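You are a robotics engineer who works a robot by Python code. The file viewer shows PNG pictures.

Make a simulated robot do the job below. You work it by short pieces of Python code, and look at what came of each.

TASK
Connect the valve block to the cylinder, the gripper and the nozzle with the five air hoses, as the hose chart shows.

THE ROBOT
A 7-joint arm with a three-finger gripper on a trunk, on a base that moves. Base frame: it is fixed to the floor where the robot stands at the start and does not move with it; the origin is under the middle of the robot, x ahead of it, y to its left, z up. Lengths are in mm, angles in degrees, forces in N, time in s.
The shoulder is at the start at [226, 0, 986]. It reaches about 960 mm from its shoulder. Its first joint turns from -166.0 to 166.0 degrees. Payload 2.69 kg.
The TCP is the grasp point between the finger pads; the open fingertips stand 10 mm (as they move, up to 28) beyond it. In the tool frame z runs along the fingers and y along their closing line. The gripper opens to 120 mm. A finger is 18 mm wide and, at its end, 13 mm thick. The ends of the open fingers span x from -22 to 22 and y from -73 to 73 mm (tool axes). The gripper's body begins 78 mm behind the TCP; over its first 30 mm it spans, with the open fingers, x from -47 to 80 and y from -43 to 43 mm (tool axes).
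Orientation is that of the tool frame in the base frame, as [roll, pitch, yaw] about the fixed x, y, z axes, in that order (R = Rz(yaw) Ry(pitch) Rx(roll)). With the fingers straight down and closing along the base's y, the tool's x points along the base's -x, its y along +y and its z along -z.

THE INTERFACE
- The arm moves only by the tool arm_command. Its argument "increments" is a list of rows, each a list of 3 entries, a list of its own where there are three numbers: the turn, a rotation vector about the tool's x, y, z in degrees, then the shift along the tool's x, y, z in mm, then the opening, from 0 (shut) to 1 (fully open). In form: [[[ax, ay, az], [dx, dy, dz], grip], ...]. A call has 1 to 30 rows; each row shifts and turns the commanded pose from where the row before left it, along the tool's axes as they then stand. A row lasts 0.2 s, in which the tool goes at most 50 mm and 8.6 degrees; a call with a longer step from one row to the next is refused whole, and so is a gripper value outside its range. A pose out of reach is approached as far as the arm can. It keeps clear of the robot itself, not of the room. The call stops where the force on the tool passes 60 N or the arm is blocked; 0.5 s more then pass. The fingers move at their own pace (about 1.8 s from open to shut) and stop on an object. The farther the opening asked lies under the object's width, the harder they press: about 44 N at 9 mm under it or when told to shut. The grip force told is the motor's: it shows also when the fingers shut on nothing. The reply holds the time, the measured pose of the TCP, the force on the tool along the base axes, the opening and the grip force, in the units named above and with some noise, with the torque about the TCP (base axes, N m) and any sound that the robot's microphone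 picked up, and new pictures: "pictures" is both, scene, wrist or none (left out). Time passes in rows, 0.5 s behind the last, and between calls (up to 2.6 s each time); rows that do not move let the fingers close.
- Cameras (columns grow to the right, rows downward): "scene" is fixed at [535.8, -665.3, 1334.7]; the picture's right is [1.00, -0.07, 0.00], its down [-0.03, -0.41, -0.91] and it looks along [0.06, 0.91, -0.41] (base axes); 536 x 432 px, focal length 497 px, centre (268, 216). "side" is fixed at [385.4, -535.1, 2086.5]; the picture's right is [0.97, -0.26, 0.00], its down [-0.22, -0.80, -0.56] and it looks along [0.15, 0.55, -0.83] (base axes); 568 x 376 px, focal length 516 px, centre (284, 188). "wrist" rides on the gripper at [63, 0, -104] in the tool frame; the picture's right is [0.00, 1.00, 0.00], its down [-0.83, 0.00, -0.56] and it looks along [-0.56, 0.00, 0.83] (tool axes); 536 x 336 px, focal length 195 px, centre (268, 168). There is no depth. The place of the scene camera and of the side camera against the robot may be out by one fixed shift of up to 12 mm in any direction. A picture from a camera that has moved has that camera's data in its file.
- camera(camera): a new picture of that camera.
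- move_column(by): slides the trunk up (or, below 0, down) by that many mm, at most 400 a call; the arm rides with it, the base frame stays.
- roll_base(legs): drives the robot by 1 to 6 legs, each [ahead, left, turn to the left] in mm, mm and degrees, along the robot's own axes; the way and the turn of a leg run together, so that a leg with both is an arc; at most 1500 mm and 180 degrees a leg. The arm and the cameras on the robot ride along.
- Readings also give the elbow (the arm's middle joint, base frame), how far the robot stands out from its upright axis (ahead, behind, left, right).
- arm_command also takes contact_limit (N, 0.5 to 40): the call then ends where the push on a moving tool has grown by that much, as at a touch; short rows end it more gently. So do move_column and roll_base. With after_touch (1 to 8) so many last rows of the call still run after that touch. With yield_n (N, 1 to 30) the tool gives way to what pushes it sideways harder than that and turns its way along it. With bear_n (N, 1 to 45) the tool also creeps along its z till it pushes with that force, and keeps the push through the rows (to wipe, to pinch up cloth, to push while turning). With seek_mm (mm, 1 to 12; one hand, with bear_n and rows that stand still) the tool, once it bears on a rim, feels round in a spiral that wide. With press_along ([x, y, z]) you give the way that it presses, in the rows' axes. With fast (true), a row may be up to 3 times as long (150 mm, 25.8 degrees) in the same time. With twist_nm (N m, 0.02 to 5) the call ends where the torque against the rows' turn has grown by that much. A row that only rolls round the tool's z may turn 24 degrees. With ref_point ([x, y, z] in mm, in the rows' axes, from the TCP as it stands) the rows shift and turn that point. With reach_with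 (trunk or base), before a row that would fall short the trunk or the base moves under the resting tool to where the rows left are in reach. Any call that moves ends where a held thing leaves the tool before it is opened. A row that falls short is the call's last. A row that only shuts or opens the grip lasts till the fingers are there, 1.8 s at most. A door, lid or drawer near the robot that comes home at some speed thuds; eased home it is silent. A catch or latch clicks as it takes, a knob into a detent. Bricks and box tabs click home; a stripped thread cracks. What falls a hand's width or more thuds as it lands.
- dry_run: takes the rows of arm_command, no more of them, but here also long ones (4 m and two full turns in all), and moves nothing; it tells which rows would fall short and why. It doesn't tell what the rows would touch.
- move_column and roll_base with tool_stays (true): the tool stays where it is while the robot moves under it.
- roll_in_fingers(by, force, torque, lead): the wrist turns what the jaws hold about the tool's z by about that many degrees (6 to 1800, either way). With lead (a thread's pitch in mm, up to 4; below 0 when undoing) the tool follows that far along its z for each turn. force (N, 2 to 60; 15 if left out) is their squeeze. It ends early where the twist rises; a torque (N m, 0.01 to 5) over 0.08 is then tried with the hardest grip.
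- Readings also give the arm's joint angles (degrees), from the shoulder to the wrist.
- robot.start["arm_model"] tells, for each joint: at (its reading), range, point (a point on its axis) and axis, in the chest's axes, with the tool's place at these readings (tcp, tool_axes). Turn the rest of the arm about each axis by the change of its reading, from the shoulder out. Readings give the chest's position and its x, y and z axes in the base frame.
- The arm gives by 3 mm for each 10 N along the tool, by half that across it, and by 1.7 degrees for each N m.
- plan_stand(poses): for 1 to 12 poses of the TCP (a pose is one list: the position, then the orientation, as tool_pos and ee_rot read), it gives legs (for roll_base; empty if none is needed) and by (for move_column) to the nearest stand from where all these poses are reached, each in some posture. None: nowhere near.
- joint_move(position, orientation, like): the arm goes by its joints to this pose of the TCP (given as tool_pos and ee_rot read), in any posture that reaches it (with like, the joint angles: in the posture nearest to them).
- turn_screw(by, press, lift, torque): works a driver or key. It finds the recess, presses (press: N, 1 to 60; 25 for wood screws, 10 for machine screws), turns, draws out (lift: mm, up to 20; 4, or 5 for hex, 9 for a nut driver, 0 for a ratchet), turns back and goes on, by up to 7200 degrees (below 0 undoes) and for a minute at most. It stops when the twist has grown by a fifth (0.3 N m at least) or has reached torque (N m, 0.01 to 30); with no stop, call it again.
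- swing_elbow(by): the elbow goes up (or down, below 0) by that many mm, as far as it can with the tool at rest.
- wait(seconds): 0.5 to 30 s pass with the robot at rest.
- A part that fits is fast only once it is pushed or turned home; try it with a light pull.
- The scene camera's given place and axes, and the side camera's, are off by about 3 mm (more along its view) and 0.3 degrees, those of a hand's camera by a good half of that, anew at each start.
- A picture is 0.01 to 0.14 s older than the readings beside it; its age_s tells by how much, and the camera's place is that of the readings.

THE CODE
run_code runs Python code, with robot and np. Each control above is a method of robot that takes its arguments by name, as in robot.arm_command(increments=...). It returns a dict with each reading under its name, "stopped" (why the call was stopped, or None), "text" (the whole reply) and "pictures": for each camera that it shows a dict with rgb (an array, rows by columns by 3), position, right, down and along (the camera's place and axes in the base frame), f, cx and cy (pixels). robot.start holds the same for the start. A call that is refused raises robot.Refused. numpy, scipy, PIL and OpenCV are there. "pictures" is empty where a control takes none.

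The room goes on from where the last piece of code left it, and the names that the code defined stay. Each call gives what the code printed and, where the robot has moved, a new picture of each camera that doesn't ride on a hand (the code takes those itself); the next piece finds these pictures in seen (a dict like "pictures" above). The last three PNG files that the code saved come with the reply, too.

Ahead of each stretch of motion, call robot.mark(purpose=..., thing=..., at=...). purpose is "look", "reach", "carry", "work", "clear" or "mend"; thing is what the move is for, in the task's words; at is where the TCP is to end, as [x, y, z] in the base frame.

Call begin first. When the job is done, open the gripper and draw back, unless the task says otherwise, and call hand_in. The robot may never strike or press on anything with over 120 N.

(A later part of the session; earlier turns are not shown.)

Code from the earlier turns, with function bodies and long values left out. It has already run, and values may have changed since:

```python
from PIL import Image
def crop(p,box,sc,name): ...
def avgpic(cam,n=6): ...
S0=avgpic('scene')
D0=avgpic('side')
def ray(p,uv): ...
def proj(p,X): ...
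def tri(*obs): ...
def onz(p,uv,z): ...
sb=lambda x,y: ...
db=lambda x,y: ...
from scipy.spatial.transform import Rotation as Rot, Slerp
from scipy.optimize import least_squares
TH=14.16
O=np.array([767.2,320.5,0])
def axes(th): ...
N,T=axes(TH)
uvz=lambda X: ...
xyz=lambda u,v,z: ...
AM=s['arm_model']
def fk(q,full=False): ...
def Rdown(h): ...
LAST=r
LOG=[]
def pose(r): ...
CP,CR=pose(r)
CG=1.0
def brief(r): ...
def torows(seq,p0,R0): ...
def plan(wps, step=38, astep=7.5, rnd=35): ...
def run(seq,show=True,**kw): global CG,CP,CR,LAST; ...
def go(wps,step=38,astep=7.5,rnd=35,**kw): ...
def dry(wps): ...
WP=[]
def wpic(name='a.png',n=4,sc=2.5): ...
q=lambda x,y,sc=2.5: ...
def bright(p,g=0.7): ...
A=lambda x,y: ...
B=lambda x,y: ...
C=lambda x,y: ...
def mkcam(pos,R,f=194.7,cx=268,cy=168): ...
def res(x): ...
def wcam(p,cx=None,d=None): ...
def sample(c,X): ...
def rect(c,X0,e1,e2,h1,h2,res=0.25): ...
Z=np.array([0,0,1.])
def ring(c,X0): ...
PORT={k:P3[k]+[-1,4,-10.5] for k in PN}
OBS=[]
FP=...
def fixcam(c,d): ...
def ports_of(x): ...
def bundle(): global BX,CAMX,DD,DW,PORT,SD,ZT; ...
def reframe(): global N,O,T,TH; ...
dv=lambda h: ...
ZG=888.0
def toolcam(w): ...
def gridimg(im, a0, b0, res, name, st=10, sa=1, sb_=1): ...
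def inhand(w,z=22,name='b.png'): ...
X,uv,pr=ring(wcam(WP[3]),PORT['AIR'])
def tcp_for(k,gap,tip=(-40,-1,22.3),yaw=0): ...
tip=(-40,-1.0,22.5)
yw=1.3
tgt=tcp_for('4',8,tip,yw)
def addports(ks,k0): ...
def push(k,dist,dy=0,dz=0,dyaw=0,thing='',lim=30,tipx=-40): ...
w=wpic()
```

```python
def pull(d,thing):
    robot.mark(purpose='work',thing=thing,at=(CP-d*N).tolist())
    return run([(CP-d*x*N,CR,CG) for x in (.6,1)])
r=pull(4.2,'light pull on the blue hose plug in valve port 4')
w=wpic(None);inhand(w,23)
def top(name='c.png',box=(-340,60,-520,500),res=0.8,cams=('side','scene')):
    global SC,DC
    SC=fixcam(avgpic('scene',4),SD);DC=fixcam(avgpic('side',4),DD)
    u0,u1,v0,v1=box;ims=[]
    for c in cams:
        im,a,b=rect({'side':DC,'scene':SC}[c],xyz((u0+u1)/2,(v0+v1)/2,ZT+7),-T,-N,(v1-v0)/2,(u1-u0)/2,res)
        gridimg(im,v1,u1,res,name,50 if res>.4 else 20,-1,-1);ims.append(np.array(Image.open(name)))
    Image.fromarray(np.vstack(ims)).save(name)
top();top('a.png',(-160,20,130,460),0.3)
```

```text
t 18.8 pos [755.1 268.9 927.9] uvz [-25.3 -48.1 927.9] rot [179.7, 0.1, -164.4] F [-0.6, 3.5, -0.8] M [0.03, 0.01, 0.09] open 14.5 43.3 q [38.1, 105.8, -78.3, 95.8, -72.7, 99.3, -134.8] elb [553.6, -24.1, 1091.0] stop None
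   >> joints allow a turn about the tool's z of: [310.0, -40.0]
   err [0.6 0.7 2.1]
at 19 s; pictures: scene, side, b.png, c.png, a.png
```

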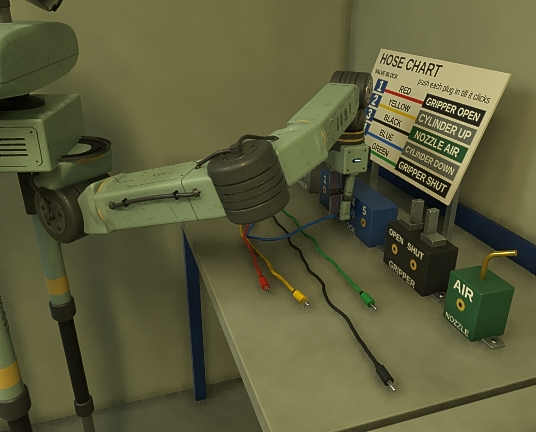

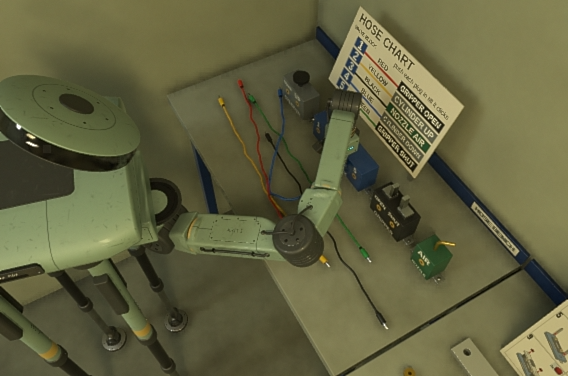

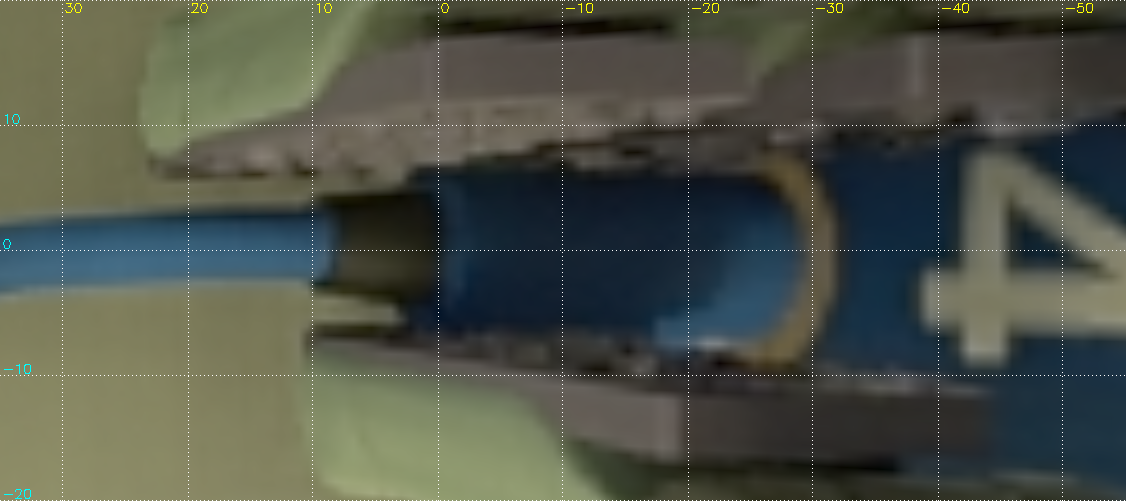

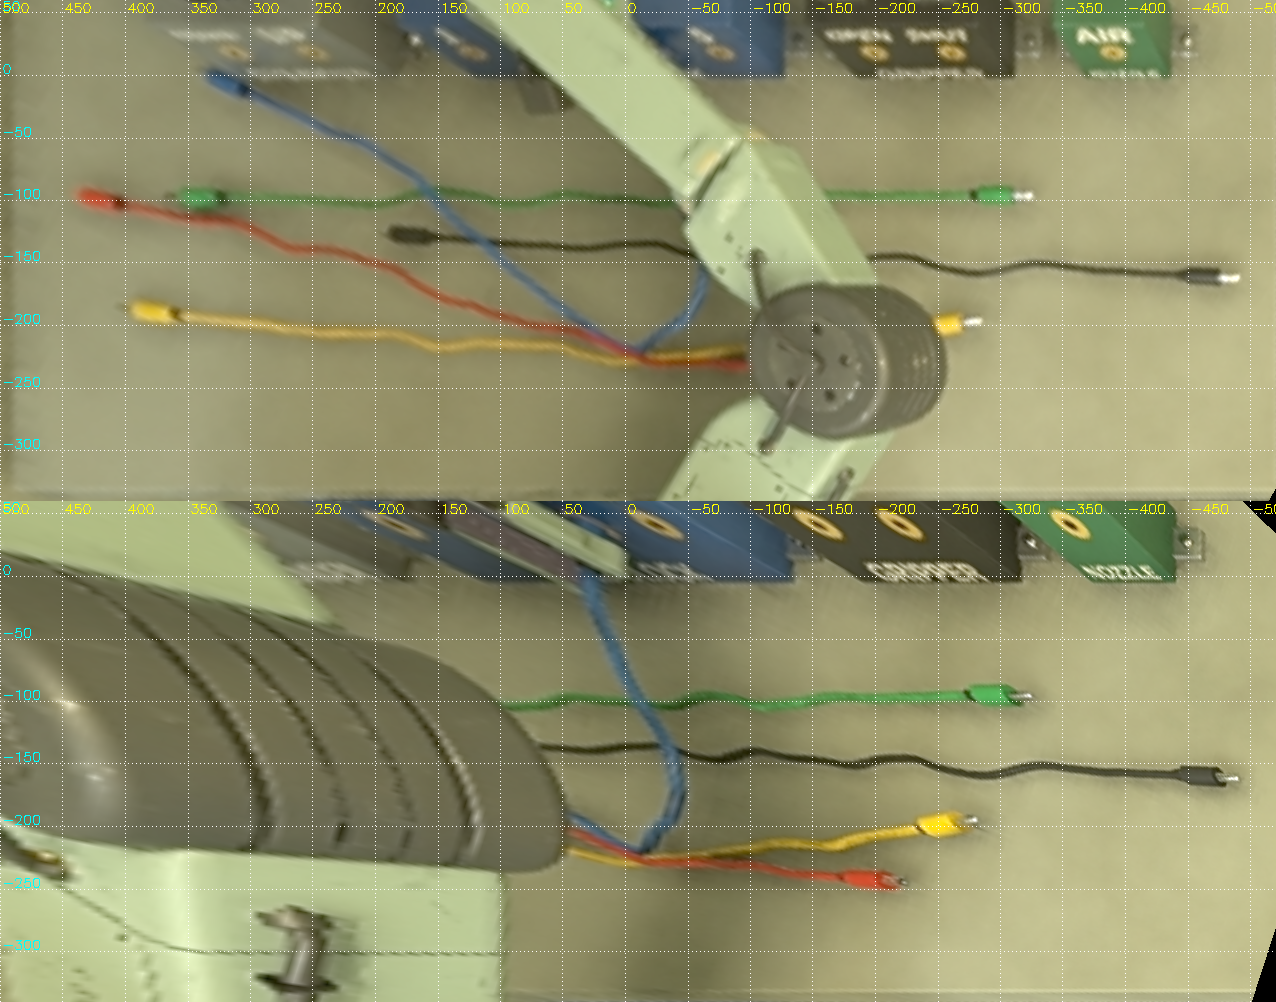

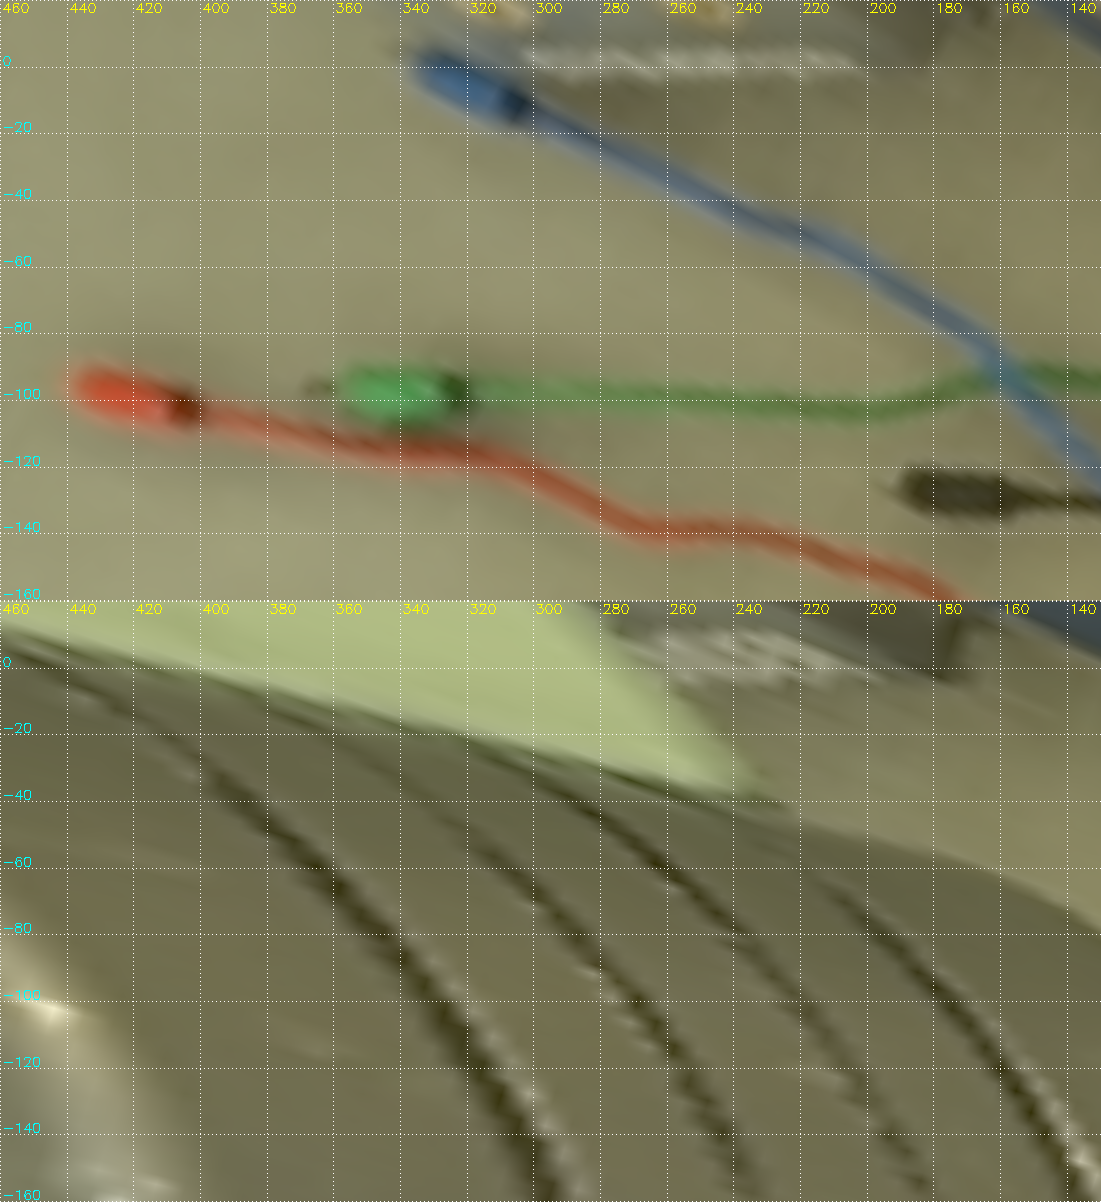

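```python
r=pull(2.6,'light pull on the blue hose plug in valve port 4')
Fp=np.array(r['ft_force'])@N;print('pull N',Fp)
def release_and_go(thing0,wps,thing,at,op=36,step=38):
    up=CP-5*N+Z*32
    robot.mark(purpose='clear',thing=thing0,at=up.tolist())
    run([(CP,CR,op/120)]+plan([(up,CR,op)],step=25),show=False)
    if wps:
        robot.mark(purpose='reach',thing=thing,at=list(map(float,at)))
        return go(wps,step=step)
def plugview(w,name='b.png',h1=50,h2=35,res=0.09,z=None):
    # top view in tool axes, on the level of a lying plug's axis
    z=(w['tp'][2]+w['cp'][2])/2-ZT-7 if z is None else z
    im,a,b=rect(toolcam(w),np.array([-10,0,z]),np.array([-1,0,0]),np.array([0,-1,0]),h1,h2,res);gridimg(im,h1-10,h2,res,name,10,-1,-1)
if Fp>2.5:
    release_and_go('blue hose',[(xyz(-70,-130,965),-15,None),(xyz(-96,-285,925),-76,None)],'green hose, right plug',xyz(-96,-285,ZG))
    w=wpic();plugview(w)
```

```text
t 19.4 pos [754.9 268.9 927.6] uvz [-25.5 -48.  927.6] rot [179.7, 0.7, -164.6] F [9.7, 3.3, -1.8] M [0.09, -0.16, 0.07] open 14.5 44.2 q [38.3, 105.8, -78.1, 96.3, -72.9, 99.0, -134.5] elb [552.1, -27.9, 1092.5] stop None
   >> joints allow a turn about the tool's z of: [310.0, -40.0]
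   err [3.  1.3 1.8]
pull N 10.21209794437752
t 24.8 pos [743.7  22.2 924.1] uvz [ -96.5 -284.5  924.1] rot [-179.8, -0.2, 103.9] F [0.2, 0.5, 0.4] M [0.03, 0.03, 0.03] open 35.8 0.1 q [67.4, 110.7, -82.6, 96.2, -68.3, 94.8, -72.8] elb [419.3, -131.5, 1116.6] stop None
   >> joints allow a turn about the tool's z of: [250.0, -100.0]
   err [-0.6  0.3 -0.9]
at 25 s; pictures: scene, side, a.png, b.png
```

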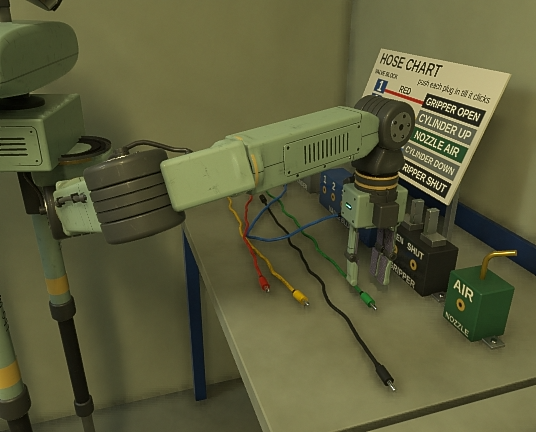

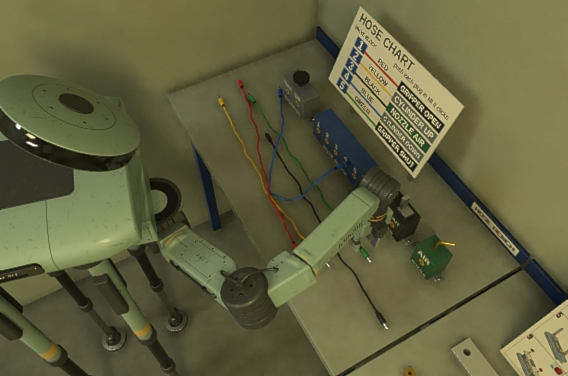

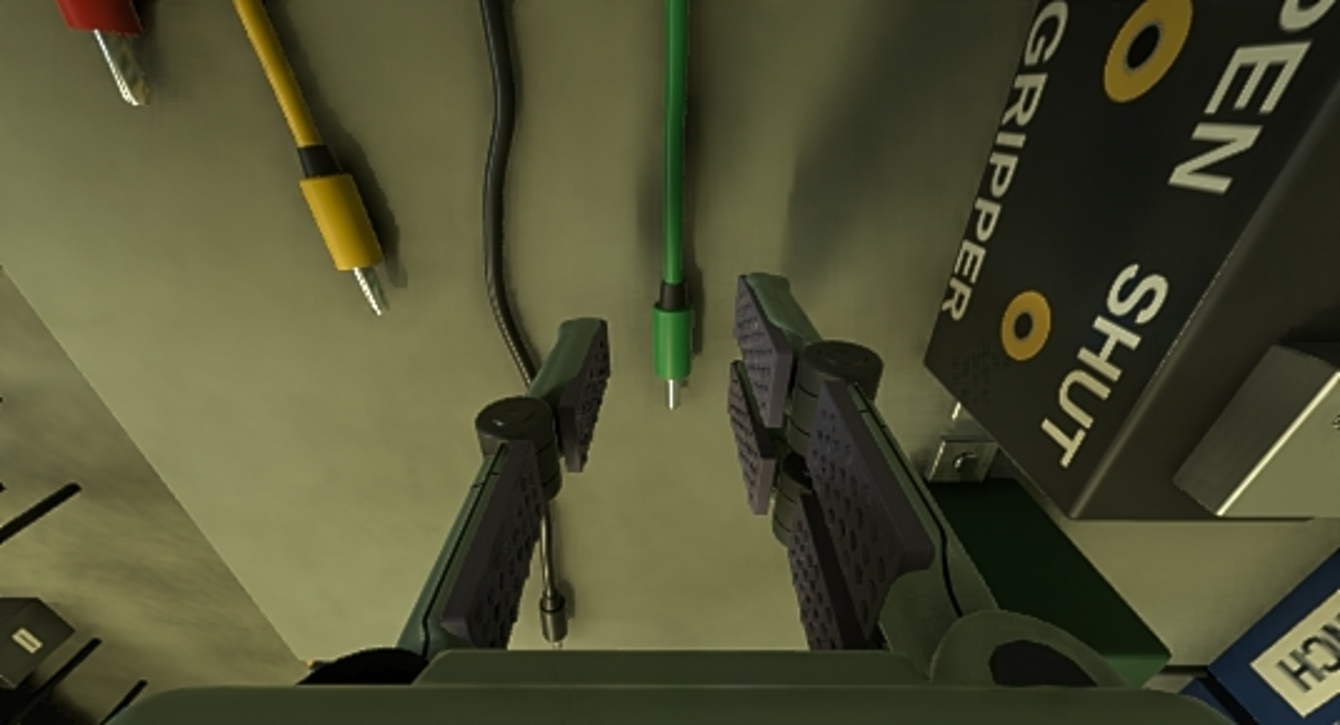

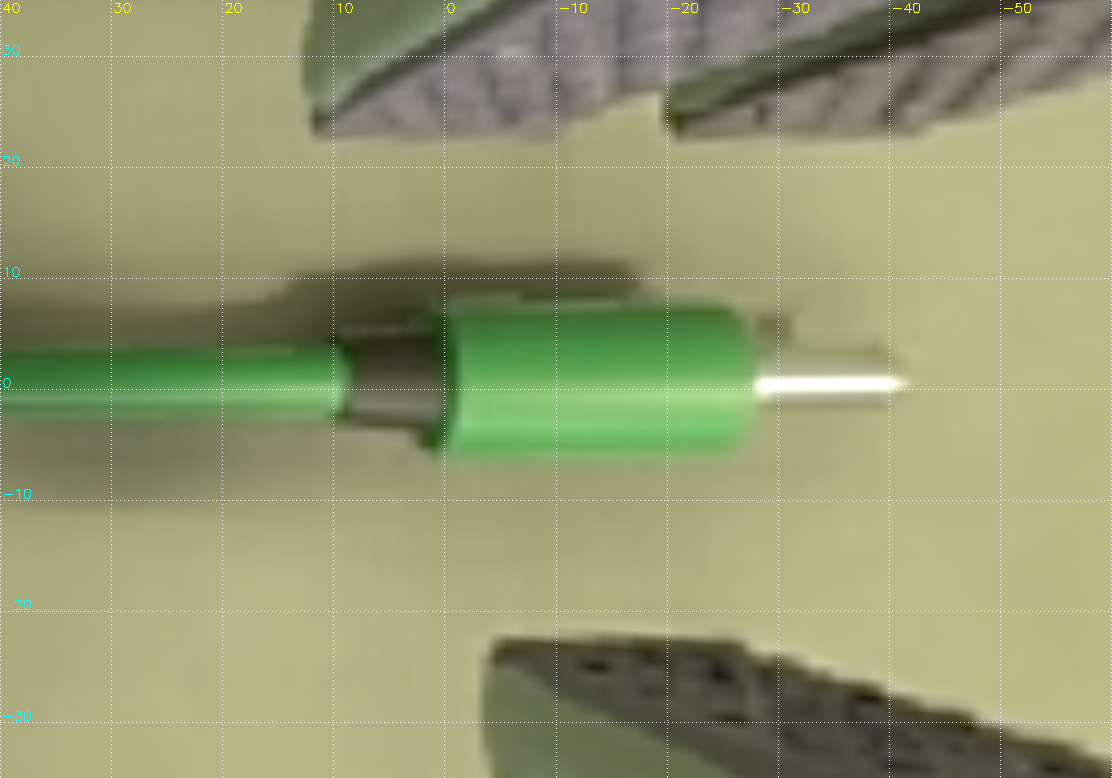

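```python
def grasp(rear,tipp,thing,op=None,zg=None,xr=2.3):
    # rear: tool x,y of the middle of the body's rear face; tipp: a point further along the axis
    d=np.array(tipp,float)-rear;d/=np.linalg.norm(d)
    dw=CR@np.r_[d,0];h=np.degrees(np.arctan2(dw[1],dw[0]))
    g=CP+CR@np.r_[np.array(rear)+xr*d,0];g[2]=ZG if zg is None else zg
    robot.mark(purpose='reach',thing=thing,at=g.tolist())
    mid=g.copy();mid[2]=g[2]+16
    seq=plan([(mid,h,op),(g,h,op)] if np.linalg.norm((g-CP)[:2])>4 and CP[2]>mid[2]+5 else [(g,h,op)],step=20,rnd=10)
    return run(seq+[(g,Rdown(h),0.0)])
r=grasp((1.6,0.7),(-40,0.8),'green hose, right plug')
w=wpic(None);inhand(w,22.7,'c.png')
TIP=(-40,-1.5,22.8);YW=2.0
if 12.5<r['opening']<16.5:
    tgt=tcp_for('SHUT',8,TIP,YW)
    robot.mark(purpose='carry',thing='green hose, plug for GRIPPER SHUT',at=tgt.tolist())
    go([(xyz(-96,-292,915),-68,None),(xyz(-78,-300,935),-15,None),(tgt,TH+YW,None)],step=30)
    w=wpic();inhand(w,22.8)
    h=addports(['SHUT','AIR','5'],'SHUT')
```

```text
t 27.0 pos [746.1  20.8 887.7] uvz [ -94.5 -286.5  887.7] rot [180.0, 0.0, 104.0] F [0.1, 1.0, 0.7] M [0.0, 0.0, 0.01] open 14.0 44.3 q [67.7, 108.1, -85.3, 98.7, -71.3, 91.8, -72.0] elb [423.7, -143.9, 1100.4] stop None
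   >> joints allow a turn about the tool's z of: [250.0, -100.0]
   err [ 0.9 -0.5 -0.3]
t 30.3 pos [788.   42.6 925.7] uvz [ -48.6 -275.5  925.7] rot [179.9, 0.1, -164.0] F [-0.5, -0.3, -0.6] M [0.04, 0.01, -0.01] open 14.0 43.8 q [58.1, 103.2, -77.7, 87.7, -77.0, 102.3, -163.5] elb [473.2, -115.0, 1075.4] stop None
   >> joints allow a turn about the tool's z of: [340.0, -10.0]
   err [-0.5 -0.4  0.1]
SHUT [ 0.   0.4 -0.7] [9.2 4.  0.8] True
AIR [ 0.   0.2 -0.9] [9.2 3.9 0.8] True
5 [ 0.   0.6 -0.1] [9.  3.8 0.9] True
ports [14.12, -0.06, 902.72, 250.2, 0.04, -245.28, -400.54, 48.05] zt 858.23 cam [62.25, -0.52, -102.37, 0.08, -0.13, -0.02, 27.71, 9.91] 
sig [0.08, 0.42, 0.61, 0.81, 0.35, 0.33, 0.46, 0.1, 0.83, 0.3, 0.24, 0.45, 0.08, 0.14, 0.07, 0.52, 0.4] rms 0.5657037043331758 [-0.9 -1.8 -7.5 -0.2 -0.2 -0.1] [ -1.4   1.7 -10.7  -0.    0.1  -0. ]
[[ 0.  -0.  -0.   0.   0.  -0. ]
 [ 0.  -0.  -0.  -0.  -0.   0. ]
 [-0.   0.   0.   0.  -0.  -0. ]
 [ 0.2 -0.3  0.3 -0.1 -0.   0. ]]
hole in tool [-48.32, -1.05, 23.33] true-cmd [-0.3 -0.6  0.4]
at 32 s; pictures: scene, side, c.png, a.png, b.png
```

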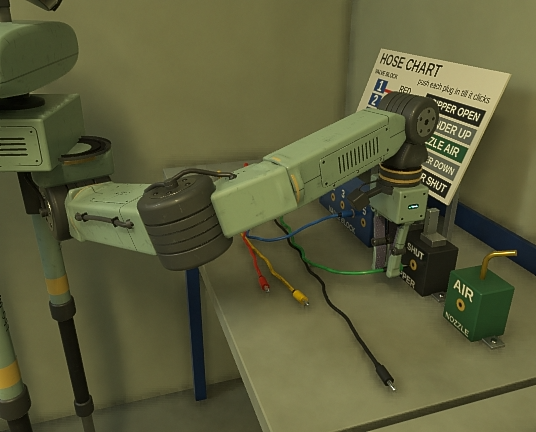

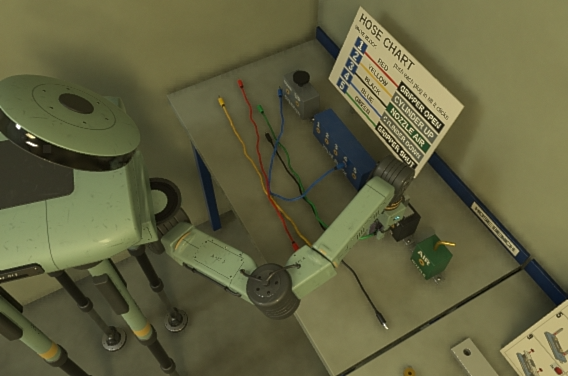

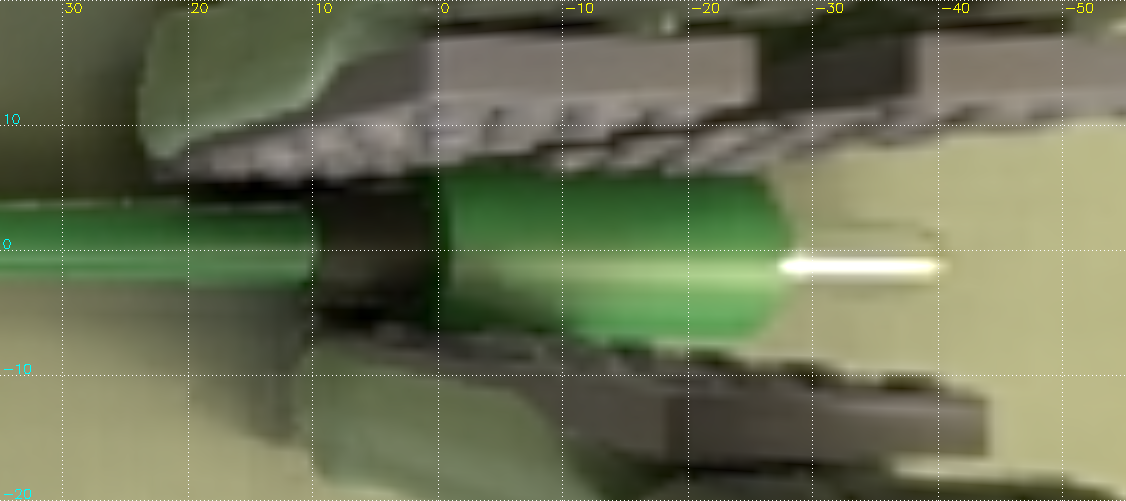

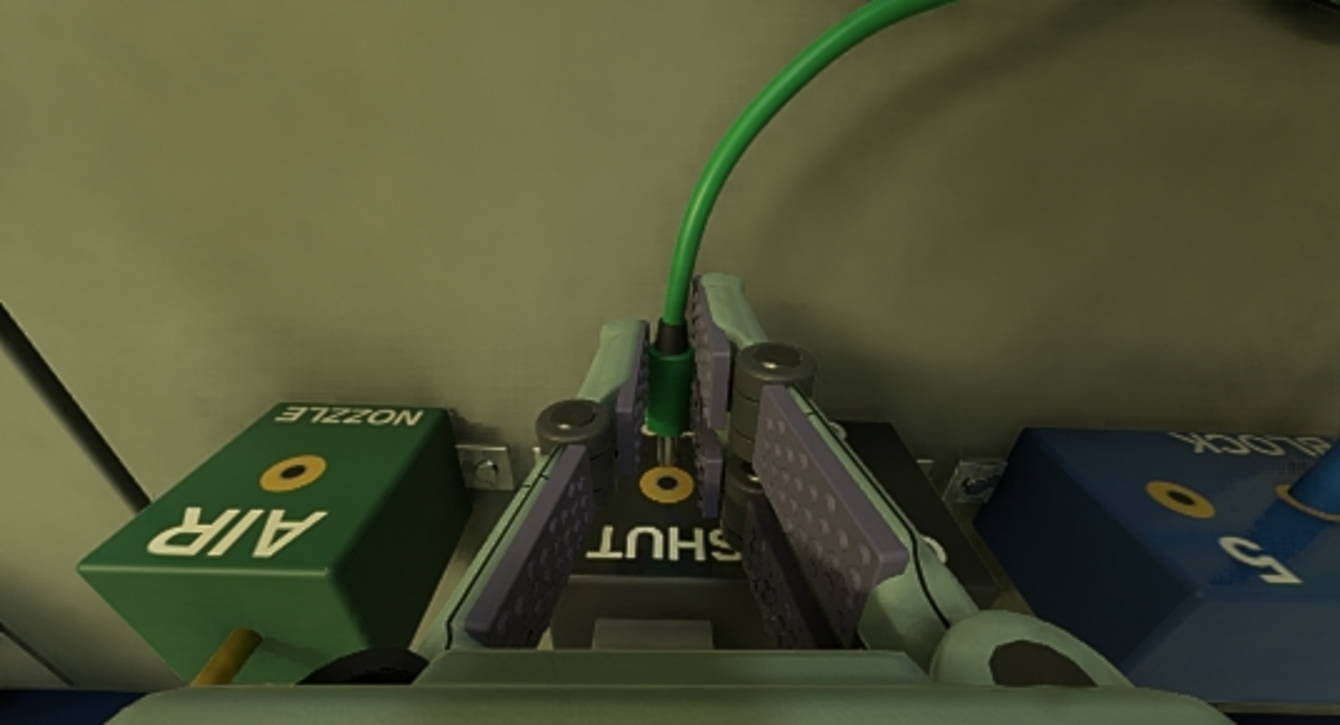

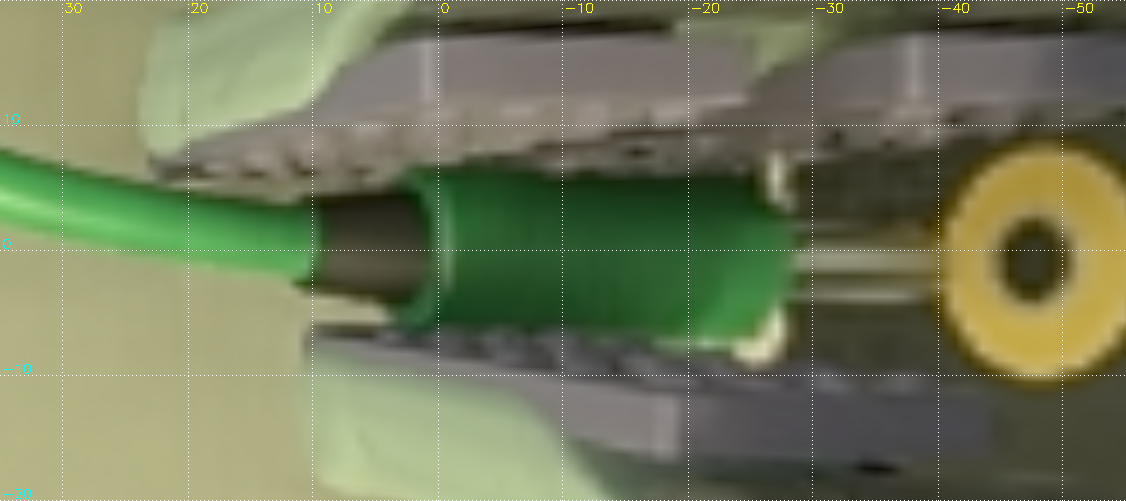

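```python
def seat(k,dist,name,dy=0,dz=0,dyaw=0):
    r=push(k,dist,dy=dy,dz=dz,dyaw=dyaw,thing=name)
    F=-np.array(r['ft_force'])@N
    if ('snap' in r['text'] or 'click' in r['text']) and not r['stopped']:
        r=pull(max(F,0)*0.27+2.6,'light pull: '+name);Fp=np.array(r['ft_force'])@N;print('push',F,'pull',Fp);return Fp>3
    return False
ok=seat('SHUT',27,'green hose plug into GRIPPER SHUT',dy=0.6);print(ok)
w=wpic(None);inhand(w,23);top()
```

```text
t 35.2 pos [810.   48.8 926.2] uvz [ -25.6 -274.9  926.2] rot [179.9, -0.5, -163.9] F [-9.7, -2.7, -1.1] M [-0.07, 0.17, 0.03] open 14.0 43.5 q [53.8, 103.4, -79.1, 82.0, -77.7, 102.9, -165.2] elb [493.3, -100.6, 1079.3] stop None
   >> joints allow a turn about the tool's z of: [340.0, 0.0]
   err [-4.5 -1.3  0.6]
False
at 35 s; pictures: scene, side, b.png, c.png
```

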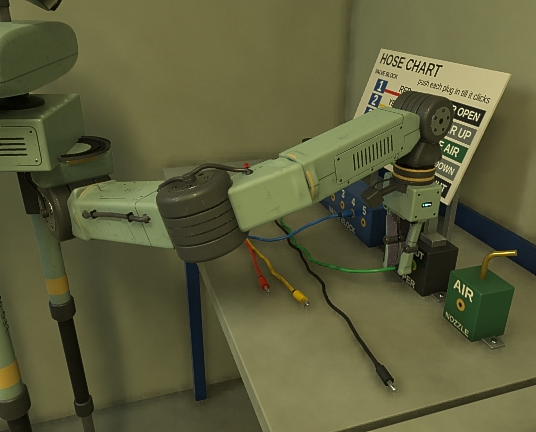

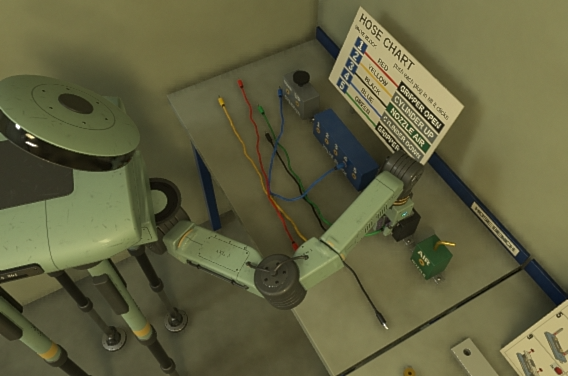

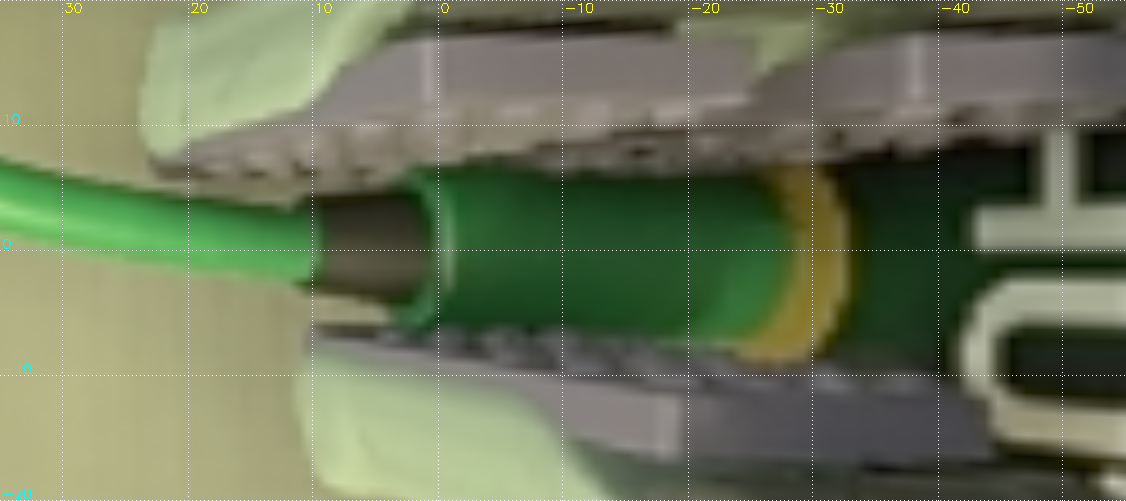

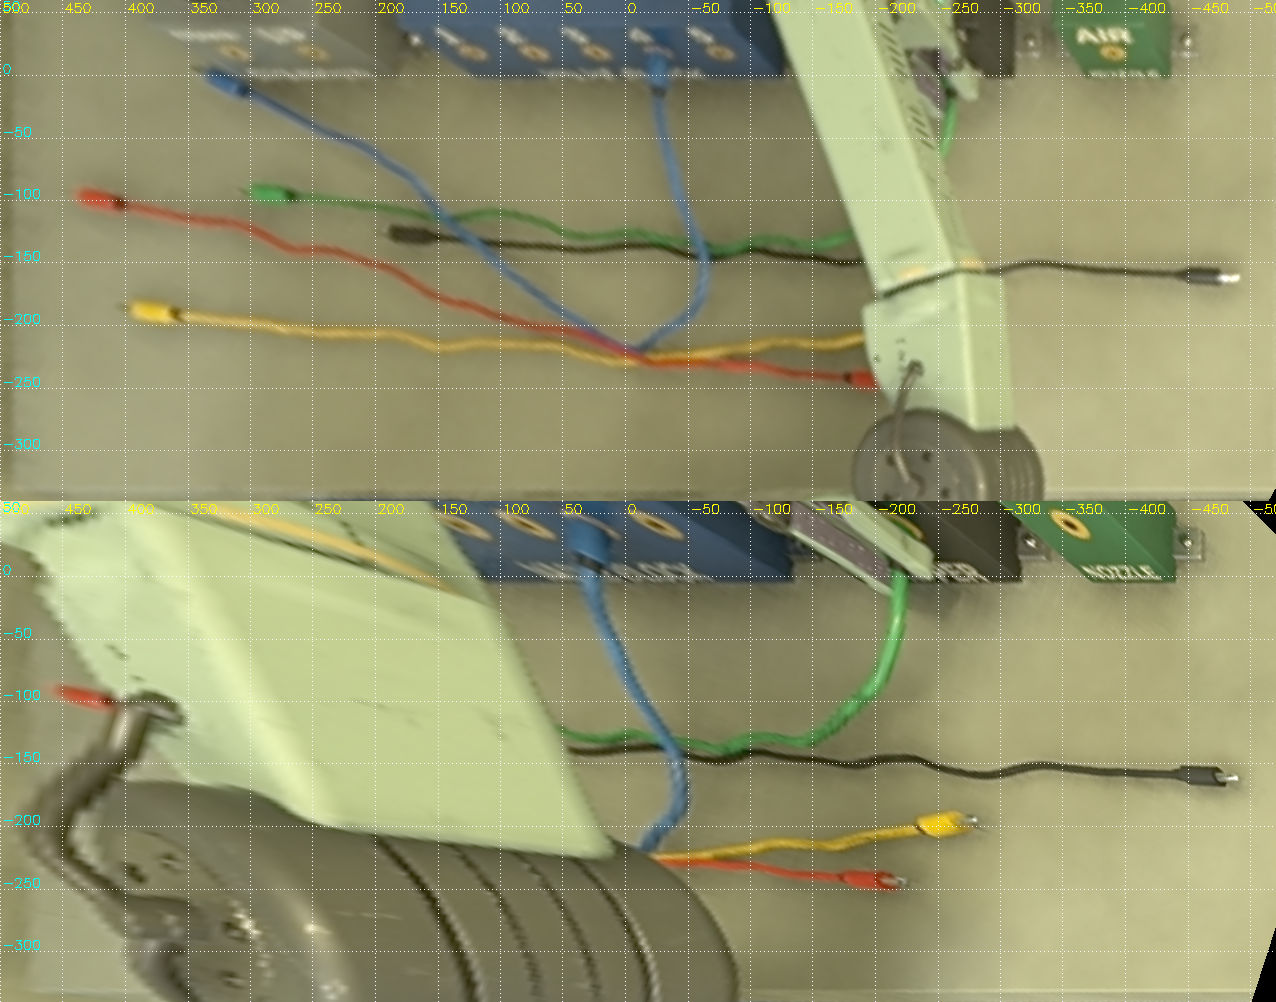

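```python
def more(d,name):
    robot.mark(purpose='work',thing=name,at=(CP+d*N).tolist())
    r=run([(CP+d*x*N,CR,CG) for x in (.5,1)],contact_limit=25)
    F=-np.array(r['ft_force'])@N
    if ('snap' in r['text'] or 'click' in r['text']) and not r['stopped']:
        r=pull(max(F,0)*0.33+2.4,'light pull: '+name);Fp=np.array(r['ft_force'])@N;print('push',F,'pull',Fp);return Fp>3
    return False
ok=more(3,'green hose plug into GRIPPER SHUT');print(ok)
w=wpic(None);inhand(w,23)
```

```text
t 35.9 pos [812.5  49.5 926.3] uvz [ -23.  -274.9  926.3] rot [179.9, -0.4, -163.8] F [-13.2, -1.3, 1.5] M [-0.01, 0.2, 0.05] open 14.0 44.2 q [53.4, 103.4, -79.2, 81.3, -77.8, 102.8, -165.6] elb [498.9, -100.9, 1077.0] stop None
   >> joints allow a turn about the tool's z of: [340.0, 0.0]
   >> heard: snap
   err [-4.9 -1.4  0.7]
t 36.5 pos [812.2  49.7 926. ] uvz [ -23.3 -274.6  926. ] rot [-179.9, 0.2, -164.0] F [4.2, -0.4, -1.0] M [0.0, -0.06, -0.04] open 14.0 43.8 q [54.1, 103.4, -78.9, 82.5, -78.0, 102.2, -165.0] elb [492.7, -103.0, 1078.3] stop None
   >> joints allow a turn about the tool's z of: [340.0, 0.0]
   err [1.3 0.5 0.4]
push 13.118425761433718 pull 3.9755948877803986
True
at 37 s; pictures: scene, side, b.png
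```

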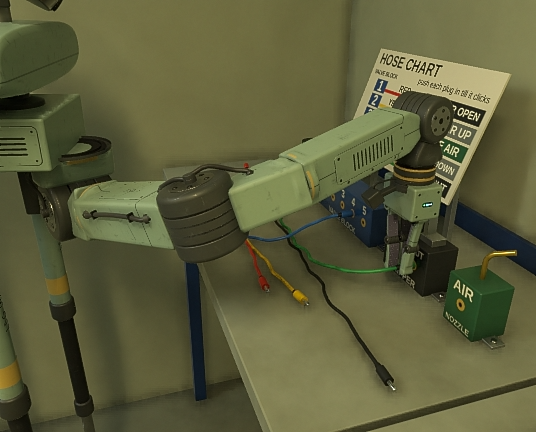

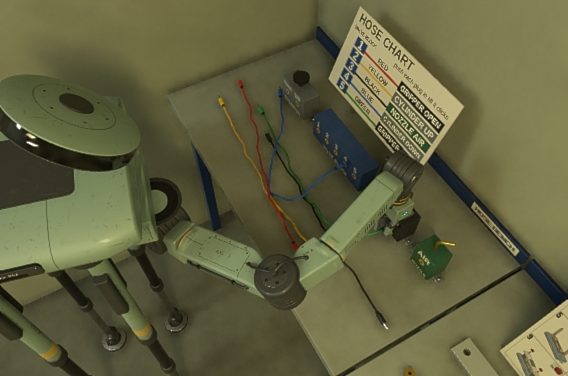

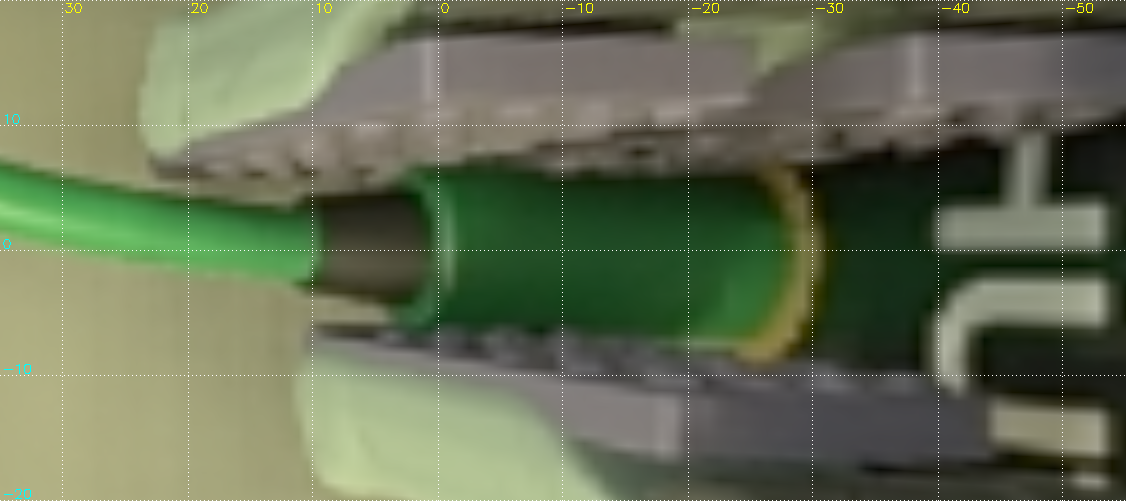

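```python
def onu(c,uv,u):
    o,d=ray(c,uv);return o+d*(((O-o)@N+u)/(d@N))
c=wcam(WP[0],d=DW[0])
print('cyl top left',uvz(onu(c,q(1159,549),0.5)),'low left',uvz(onu(c,q(1040,440),0.5)),'bolt',uvz(onz(c,q(1071,462),ZT+5)))
c=wcam(WP[2],d=DW[2])
print('tab',[uvz(onz(c,q(*a),ZT+3)) for a in [(968,29),(1053,30),(945,116)]],'bolt',[uvz(onz(c,q(*a),ZT+5)) for a in [(984,70),(1024,70)]],'noz top',uvz(onu(c,q(1060,150),0.5)),uvz(onu(c,q(945,455),0.5)))
c=fixcam(S0,SD);d_=fixcam(D0,DD)
print('knob',uvz(tri((c,(200+896/8,130+82/8)),(d_,(200+811/8,60+128/8)))[0]), 158/8/497*1270)
dry([(xyz(-30,-275,958),16,36),(xyz(-85,-120,985),35,30),(xyz(-75,300,985),92,30),(xyz(-8,336,975),98,30),(xyz(-8,336,890),98,30)])
```

```text
cyl top left [  0.5 313.5 940.4] low left [  0.5 312.8 858.6] bolt [ 15.2 332.1 863.2]
tab [array([  18.2, -343.6,  861.2]), array([  42.4, -343.8,  861.2]), array([  18.2, -364.6,  861.2])] bolt [array([  25. , -353.2,  863.2]), array([  36.7, -353.2,  863.2])] noz top [   0.5 -367.3  942.9] [   0.5 -432.   944.3]
knob [ 29.8 250.7 978.8] 50.467806841046276
would fall short: row 3, 4, 5 (row 3: joint 6, 7 at its end (1 is at the shoulder); short by 52.0 mm and 7.0 degrees; another posture of the arm reaches the last pose; with reach_with the robot looks for a place from which the rows are in reach)
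at 37 s; pictures: scene, side
```

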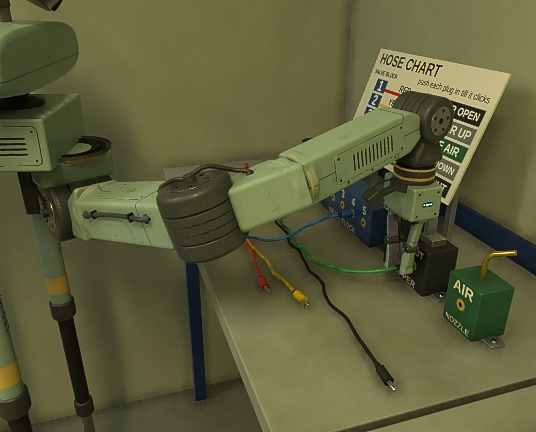

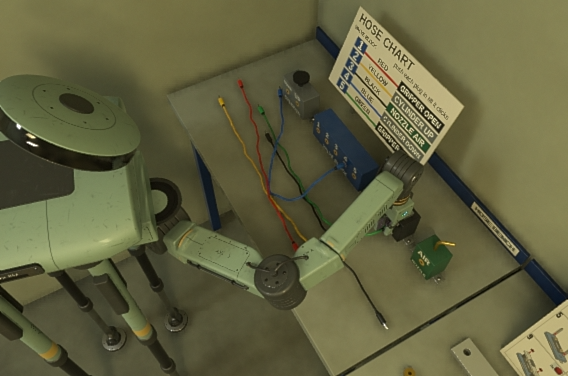

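```python
CH=np.mean([r['chest position'] for r in LOG],0);print(CH,LAST['trunk travel left (down, up)'])
LIM=np.array(AM['range'])
def swivel(P):
    a=P[5]-P[1];a/=np.linalg.norm(a);e=P[3]-P[1];e-=a*(e@a);up=Z-a*a[2];up/=np.linalg.norm(up)
    return np.degrees(np.arctan2(e@np.cross(a,up),e@up))
def ik(p,R,sw,q0):
    def rs(qq):
        pp,RR,P=fk(qq,True);return np.r_[pp+CH-p,5*Rot.from_matrix(RR@R.T).as_rotvec(degrees=True),3*(swivel(P)-sw)]
    F=least_squares(rs,q0);return F.x,F.cost
q0=np.array(LAST['joint angles']);print('swivel now',swivel(fk(q0,True)[2]))
for nm,p,h in [('SHUT',CP,16),('bluL',xyz(-8,336,975),98),('bluL',xyz(-45,310,888),115),('grnL',xyz(-94,274,888),100),('redL',xyz(-100,410,888),96),('blkL',xyz(-128,160,888),102),('AIR',xyz(-22,-400,926),16),('sweep',xyz(-370,150,1050),100),('redR',xyz(-243,-190,888),-85)]:
    qq=q0.copy()
    for sw in (75,60,45,30,15):
        qq,cst=ik(p,Rdown(h),sw,qq);print(nm,sw,qq.round(0),round(cst,1),(fk(qq,True)[2][3]+CH).round(0),'' if np.all((qq>=LIM[:,0])&(qq<=LIM[:,1])) else 'LIMIT')
```

```text
[161.1 160.5 986.4] [-563.0, 50.0]
swivel now 89.26643971322146
SHUT 75 [  55.  113.  -89.   83.  -68.   93. -168.] 0.0 [ 480.  -92. 1126.] 
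SHUT 60 [  54.  123. -101.   83.  -56.   85. -172.] 0.0 [ 469.  -68. 1175.] LIMIT
SHUT 45 [  50.  132. -115.   83.  -44.   77. -179.] 0.0 [ 463.  -33. 1216.] LIMIT
SHUT 30 [  43.  140. -132.   83.  -30.   71. -187.] 0.0 [ 462.   12. 1248.] LIMIT
SHUT 15 [  29.  146. -154.   83.  -16.   67. -197.] 0.0 [ 466.   63. 1268.] LIMIT
bluL 75 [ -22.  114.  -95.   52.  -68.  101. -203.] 0.0 [ 555.  315. 1129.] LIMIT
bluL 60 [ -23.  120. -109.   52.  -55.   95. -206.] 0.0 [ 539.  316. 1158.] LIMIT
bluL 45 [ -27.  126. -124.   52.  -42.   90. -211.] 0.0 [ 518.  322. 1183.] LIMIT
bluL 30 [ -32.  131. -141.   52.  -28.   86. -216.] 0.0 [ 494.  334. 1202.] LIMIT
bluL 15 [ -40.  134. -160.   52.  -14.   84. -222.] 0.0 [ 468.  351. 1214.] LIMIT
bluL 75 [ -10.  109.  -94.   76.  -70.   91. -209.] 0.0 [ 590.  255. 1104.] LIMIT
bluL 60 [ -12.  119. -106.   76.  -58.   83. -213.] 0.0 [ 568.  260. 1150.] LIMIT
bluL 45 [ -16.  127. -120.   76.  -45.   76. -219.] 0.0 [ 539.  273. 1189.] LIMIT
bluL 30 [ -24.  134. -137.   76.  -31.   70. -226.] 0.0 [ 504.  294. 1219.] LIMIT
bluL 15 [ -35.  139. -157.   76.  -16.   66. -236.] 0.0 [ 466.  321. 1238.] LIMIT
grnL 75 [  -1.  111.  -90.   92.  -69.   90. -187.] 0.0 [ 597.  203. 1114.] LIMIT
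grnL 60 [  -2.  121. -101.   92.  -58.   80. -192.] 0.0 [ 570.  208. 1168.] LIMIT
grnL 45 [  -6.  132. -113.   92.  -46.   71. -198.] 0.0 [ 534.  223. 1215.] LIMIT
grnL 30 [ -14.  141. -130.   92.  -32.   64. -207.] 0.0 [ 491.  248. 1252.] LIMIT
grnL 15 [ -29.  148. -152.   92.  -17.   60. -218.] 0.0 [ 445.  280. 1274.] LIMIT
redL 75 [ -24.  109.  -95.   69.  -71.   92. -183.] 0.0 [ 558.  334. 1099.] LIMIT
redL 60 [ -26.  117. -108.   69.  -58.   84. -186.] 0.0 [ 538.  335. 1141.] LIMIT
redL 45 [ -31.  125. -123.   69.  -45.   78. -192.] 0.0 [ 510.  342. 1176.] LIMIT
redL 30 [ -38.  131. -140.   69.  -31.   72. -199.] 0.0 [ 475.  355. 1203.] LIMIT
redL 15 [ -48.  136. -159.   69.  -16.   69. -207.] 0.0 [ 437.  373. 1220.] LIMIT
blkL 75 [  19.  112.  -84.  111.  -68.   88. -190.] 0.0 [ 587.   84. 1123.] LIMIT
blkL 60 [  20.  124.  -92.  111.  -58.   77. -195.] 0.0 [ 555.   93. 1187.] LIMIT
blkL 45 [  18.  136. -102.  111.  -47.   67. -203.] 0.0 [ 514.  116. 1242.] LIMIT
blkL 30 [  11.  148. -116.  111.  -34.   59. -214.] 0.0 [ 467.  152. 1284.] LIMIT
blkL 15 [  -5.  158. -139.  111.  -18.   54. -227.] 0.0 [ 418.  198. 1310.] LIMIT
AIR 75 [  54.  111.  -94.   63.  -69.   96. -187.] 0.0 [ 486.  -93. 1113.] LIMIT
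AIR 60 [  53.  119. -108.   63.  -57.   89. -191.] 0.0 [ 482.  -74. 1150.] LIMIT
AIR 45 [  49.  126. -123.   63.  -43.   83. -196.] 0.0 [ 484.  -48. 1181.] LIMIT
AIR 30 [  42.  132. -140.   63.  -30.   78. -202.] 0.0 [ 489.  -15. 1205.] LIMIT
AIR 15 [  33.  136. -159.   63.  -15.   75. -210.] 0.0 [ 500.   22. 1220.] LIMIT
sweep 75 [  20.  120.  -45.  127.  -39.  102. -155.] 0.0 [ 552.   79. 1186.] 
sweep 60 [  32.  129.  -45.  127.  -33.   94. -166.] 0.0 [ 498.   42. 1233.] LIMIT
sweep 45 [  45.  138.  -42.  127.  -27.   87. -178.] 0.0 [ 432.   20. 1273.] LIMIT
sweep 30 [  63.  147.  -35.  127.  -19.   82. -190.] 0.0 [ 359.   16. 1303.] LIMIT
sweep 15 [  86.  153.  -21.  127.  -10.   79. -204.] 0.0 [ 282.   29. 1323.] LIMIT
redR 75 [ 87. 112. -74. 132. -63.  86. -47.] 0.0 [ 313. -167. 1130.] 
redR 60 [ 91. 125. -78. 132. -56.  75. -54.] 0.0 [ 292. -130. 1200.] LIMIT
redR 45 [ 94. 139. -82. 132. -47.  64. -63.] 0.0 [ 281.  -75. 1261.] LIMIT
redR 30 [ 96. 152. -86. 132. -34.  55. -76.] 0.0 [ 278.   -7. 1307.] LIMIT
redR 15 [ 97. 166. -92. 132. -19.  49. -91.] 0.0 [ 286.   70. 1336.] LIMIT
at 37 s; pictures: none, as the robot has not moved
```

```python
flip=lambda qq:np.r_[qq[:4],qq[4]+180,-qq[5],qq[6]+180]
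pa=xyz(-70,-265,975);pb=xyz(-60,335,975)
qa,_=ik(pa,Rdown(16),85,q0);qb,_=ik(pb,Rdown(95),78,q0);qb=flip(qb);print(qa,qb)
for t in np.linspace(0,1,13):
    p,R,P=fk(qa+(qb-qa)*t,True);p=p+CH;d=(pb-pa)/np.linalg.norm(pb-pa)
    print(round(t,2),uvz(p+R[:,2]*28),uvz(P[5]+CH),round(np.linalg.norm(np.cross(p-pa,d))))
```

```text
[  60.7  109.9  -76.3   89.1  -69.8  103.2 -162.8] [ -15.8  113.6  -87.9   67.5  111.3 -100.6   -9.3]
0.0 [ -70. -265.  947.] [ -70.  -265.  1210.4] 0
0.08 [  -2.7 -130.8  966.4] [ -42.7 -223.4 1209.8] 63
0.17 [  44.1   -4.3 1022.2] [ -19.4 -178.6 1209.2] 123
0.25 [  80.1   95.1 1100.5] [  -0.4 -131.1 1208.7] 193
0.33 [ 116.4  159.6 1180.1] [  13.8  -81.4 1208.3] 268
0.42 [ 158.9  193.7 1239. ] [  23.1  -29.9 1208. ] 333
0.5 [ 204.6  210.4 1260.5] [  27.3   22.9 1207.9] 374
0.58 [ 241.8  224.4 1238.7] [  26.1   76.4 1207.9] 383
0.67 [ 254.6  245.5 1179.7] [  19.6  130.  1208. ] 358
0.75 [ 229.5  275.3 1100.1] [   7.7  183.3 1208.3] 300
0.83 [ 161.6  307.2 1021.9] [  -9.6  235.5 1208.8] 215
0.92 [ 58.8 330.2 966.2] [ -32.2  286.3 1209.4] 111
1.0 [-60.  335.  946.9] [ -60.   335.  1210.3] 0
at 37 s; pictures: none, as the robot has not moved
```

```python
pa=xyz(-190,-235,1040);pb=xyz(-190,235,1040)
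qa,_=ik(pa,Rdown(16),72,q0);qb,_=ik(pb,Rdown(85),70,q0);qb=flip(qb);print(qa,qb)
t=robot.dry_run(increments=torows([(xyz(-30,-275,958),Rdown(16),.3),(pa,Rdown(16),.3)],CP,CR))['text'];print(t)
if t.startswith('every'):
    up=CP-5*N+Z*36
    robot.mark(purpose='clear',thing='green hose',at=pa.tolist())
    run([(CP,CR,30/120)]+plan([(up,CR,30),(pa,16,30)],step=34,rnd=14))
    robot.mark(purpose='reach',thing='blue hose, left plug',at=pb.tolist())
    try:
        r=robot.joint_move(position=pb.tolist(),orientation=[180,0,-95],like=qb.tolist());LAST=r;brief(r)
        CP,CR=(pb.copy(),Rdown(85)) if not r['stopped'] else pose(r)
    except robot.Refused as e: print('refused',e)
```

```text
[  82.3  123.7  -67.4  105.8  -51.1   99.  -162.4] [  8.8 125.2 -73.1  99.1 127.8 -98.3  13.5]
every row is in reach
t 39.8 pos [ 640.7   47.8 1039.4] uvz [-190.1 -234.6 1039.4] rot [179.9, -0.1, -164.0] F [0.1, 0.2, 0.4] M [0.0, -0.04, 0.0] open 29.9 0.1 q [74.8, 110.3, -59.4, 105.7, -60.1, 111.5, -153.7] elb [378.5, -147.0, 1126.4] stop None
   >> joints allow a turn about the tool's z of: [30.0, -20.0]
   err [-0.2  0.4 -0.6]
t 45.9 pos [ 526.5  502.8 1040.3] uvz [-189.8  234.5 1040.3] rot [179.9, -0.1, -95.1] F [-0.4, -0.5, -0.7] M [-0.03, -0.02, 0.01] open 29.9 0.1 q [7.2, 120.9, -70.2, 99.1, 124.6, -101.9, 16.2] elb [567.7, 156.7, 1184.4] stop None
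at 46 s; pictures: scene, side
```

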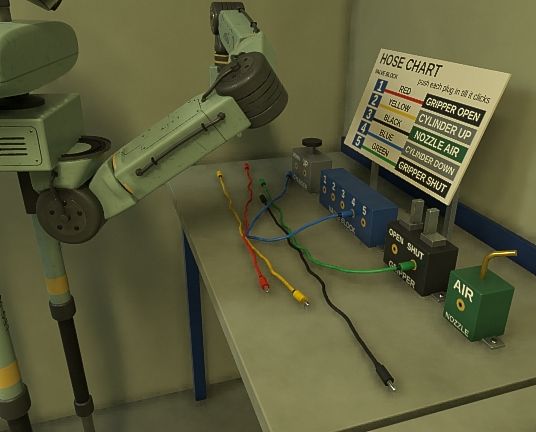

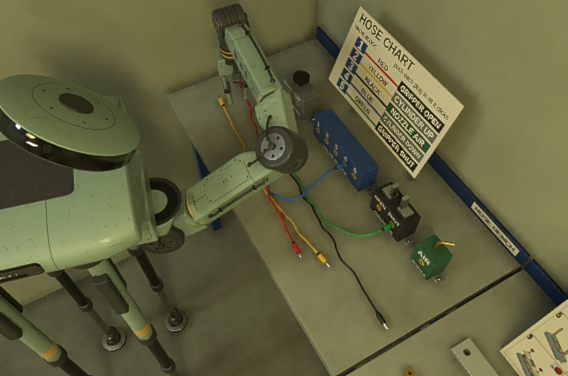

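```python
w=wpic('c.png')
wp=[(xyz(-55,332,985),98,28),(xyz(-8,336,940),100,28)]
dry(wp)
robot.mark(purpose='reach',thing='blue hose, left plug',at=xyz(-8,336,890).tolist())
go(wp,step=34)
w=wpic();plugview(w,h1=70,h2=55,res=0.13)
```

```text
every row is in reach
t 48.3 pos [678.7 647.2 939.7] uvz [ -7.  337.4 939.7] rot [179.8, 0.0, -79.8] F [0.0, -0.2, -0.4] M [-0.03, 0.03, 0.0] open 26.7 0.0 q [-20.0, 107.6, -88.0, 56.1, 103.8, -101.5, -22.4] elb [572.8, 311.1, 1098.1] stop None
   >> joints allow a turn about the tool's z of: [200.0, -150.0]
   err [ 0.6  1.6 -0.3]
at 48 s; pictures: scene, side, c.png, a.png, b.png
```

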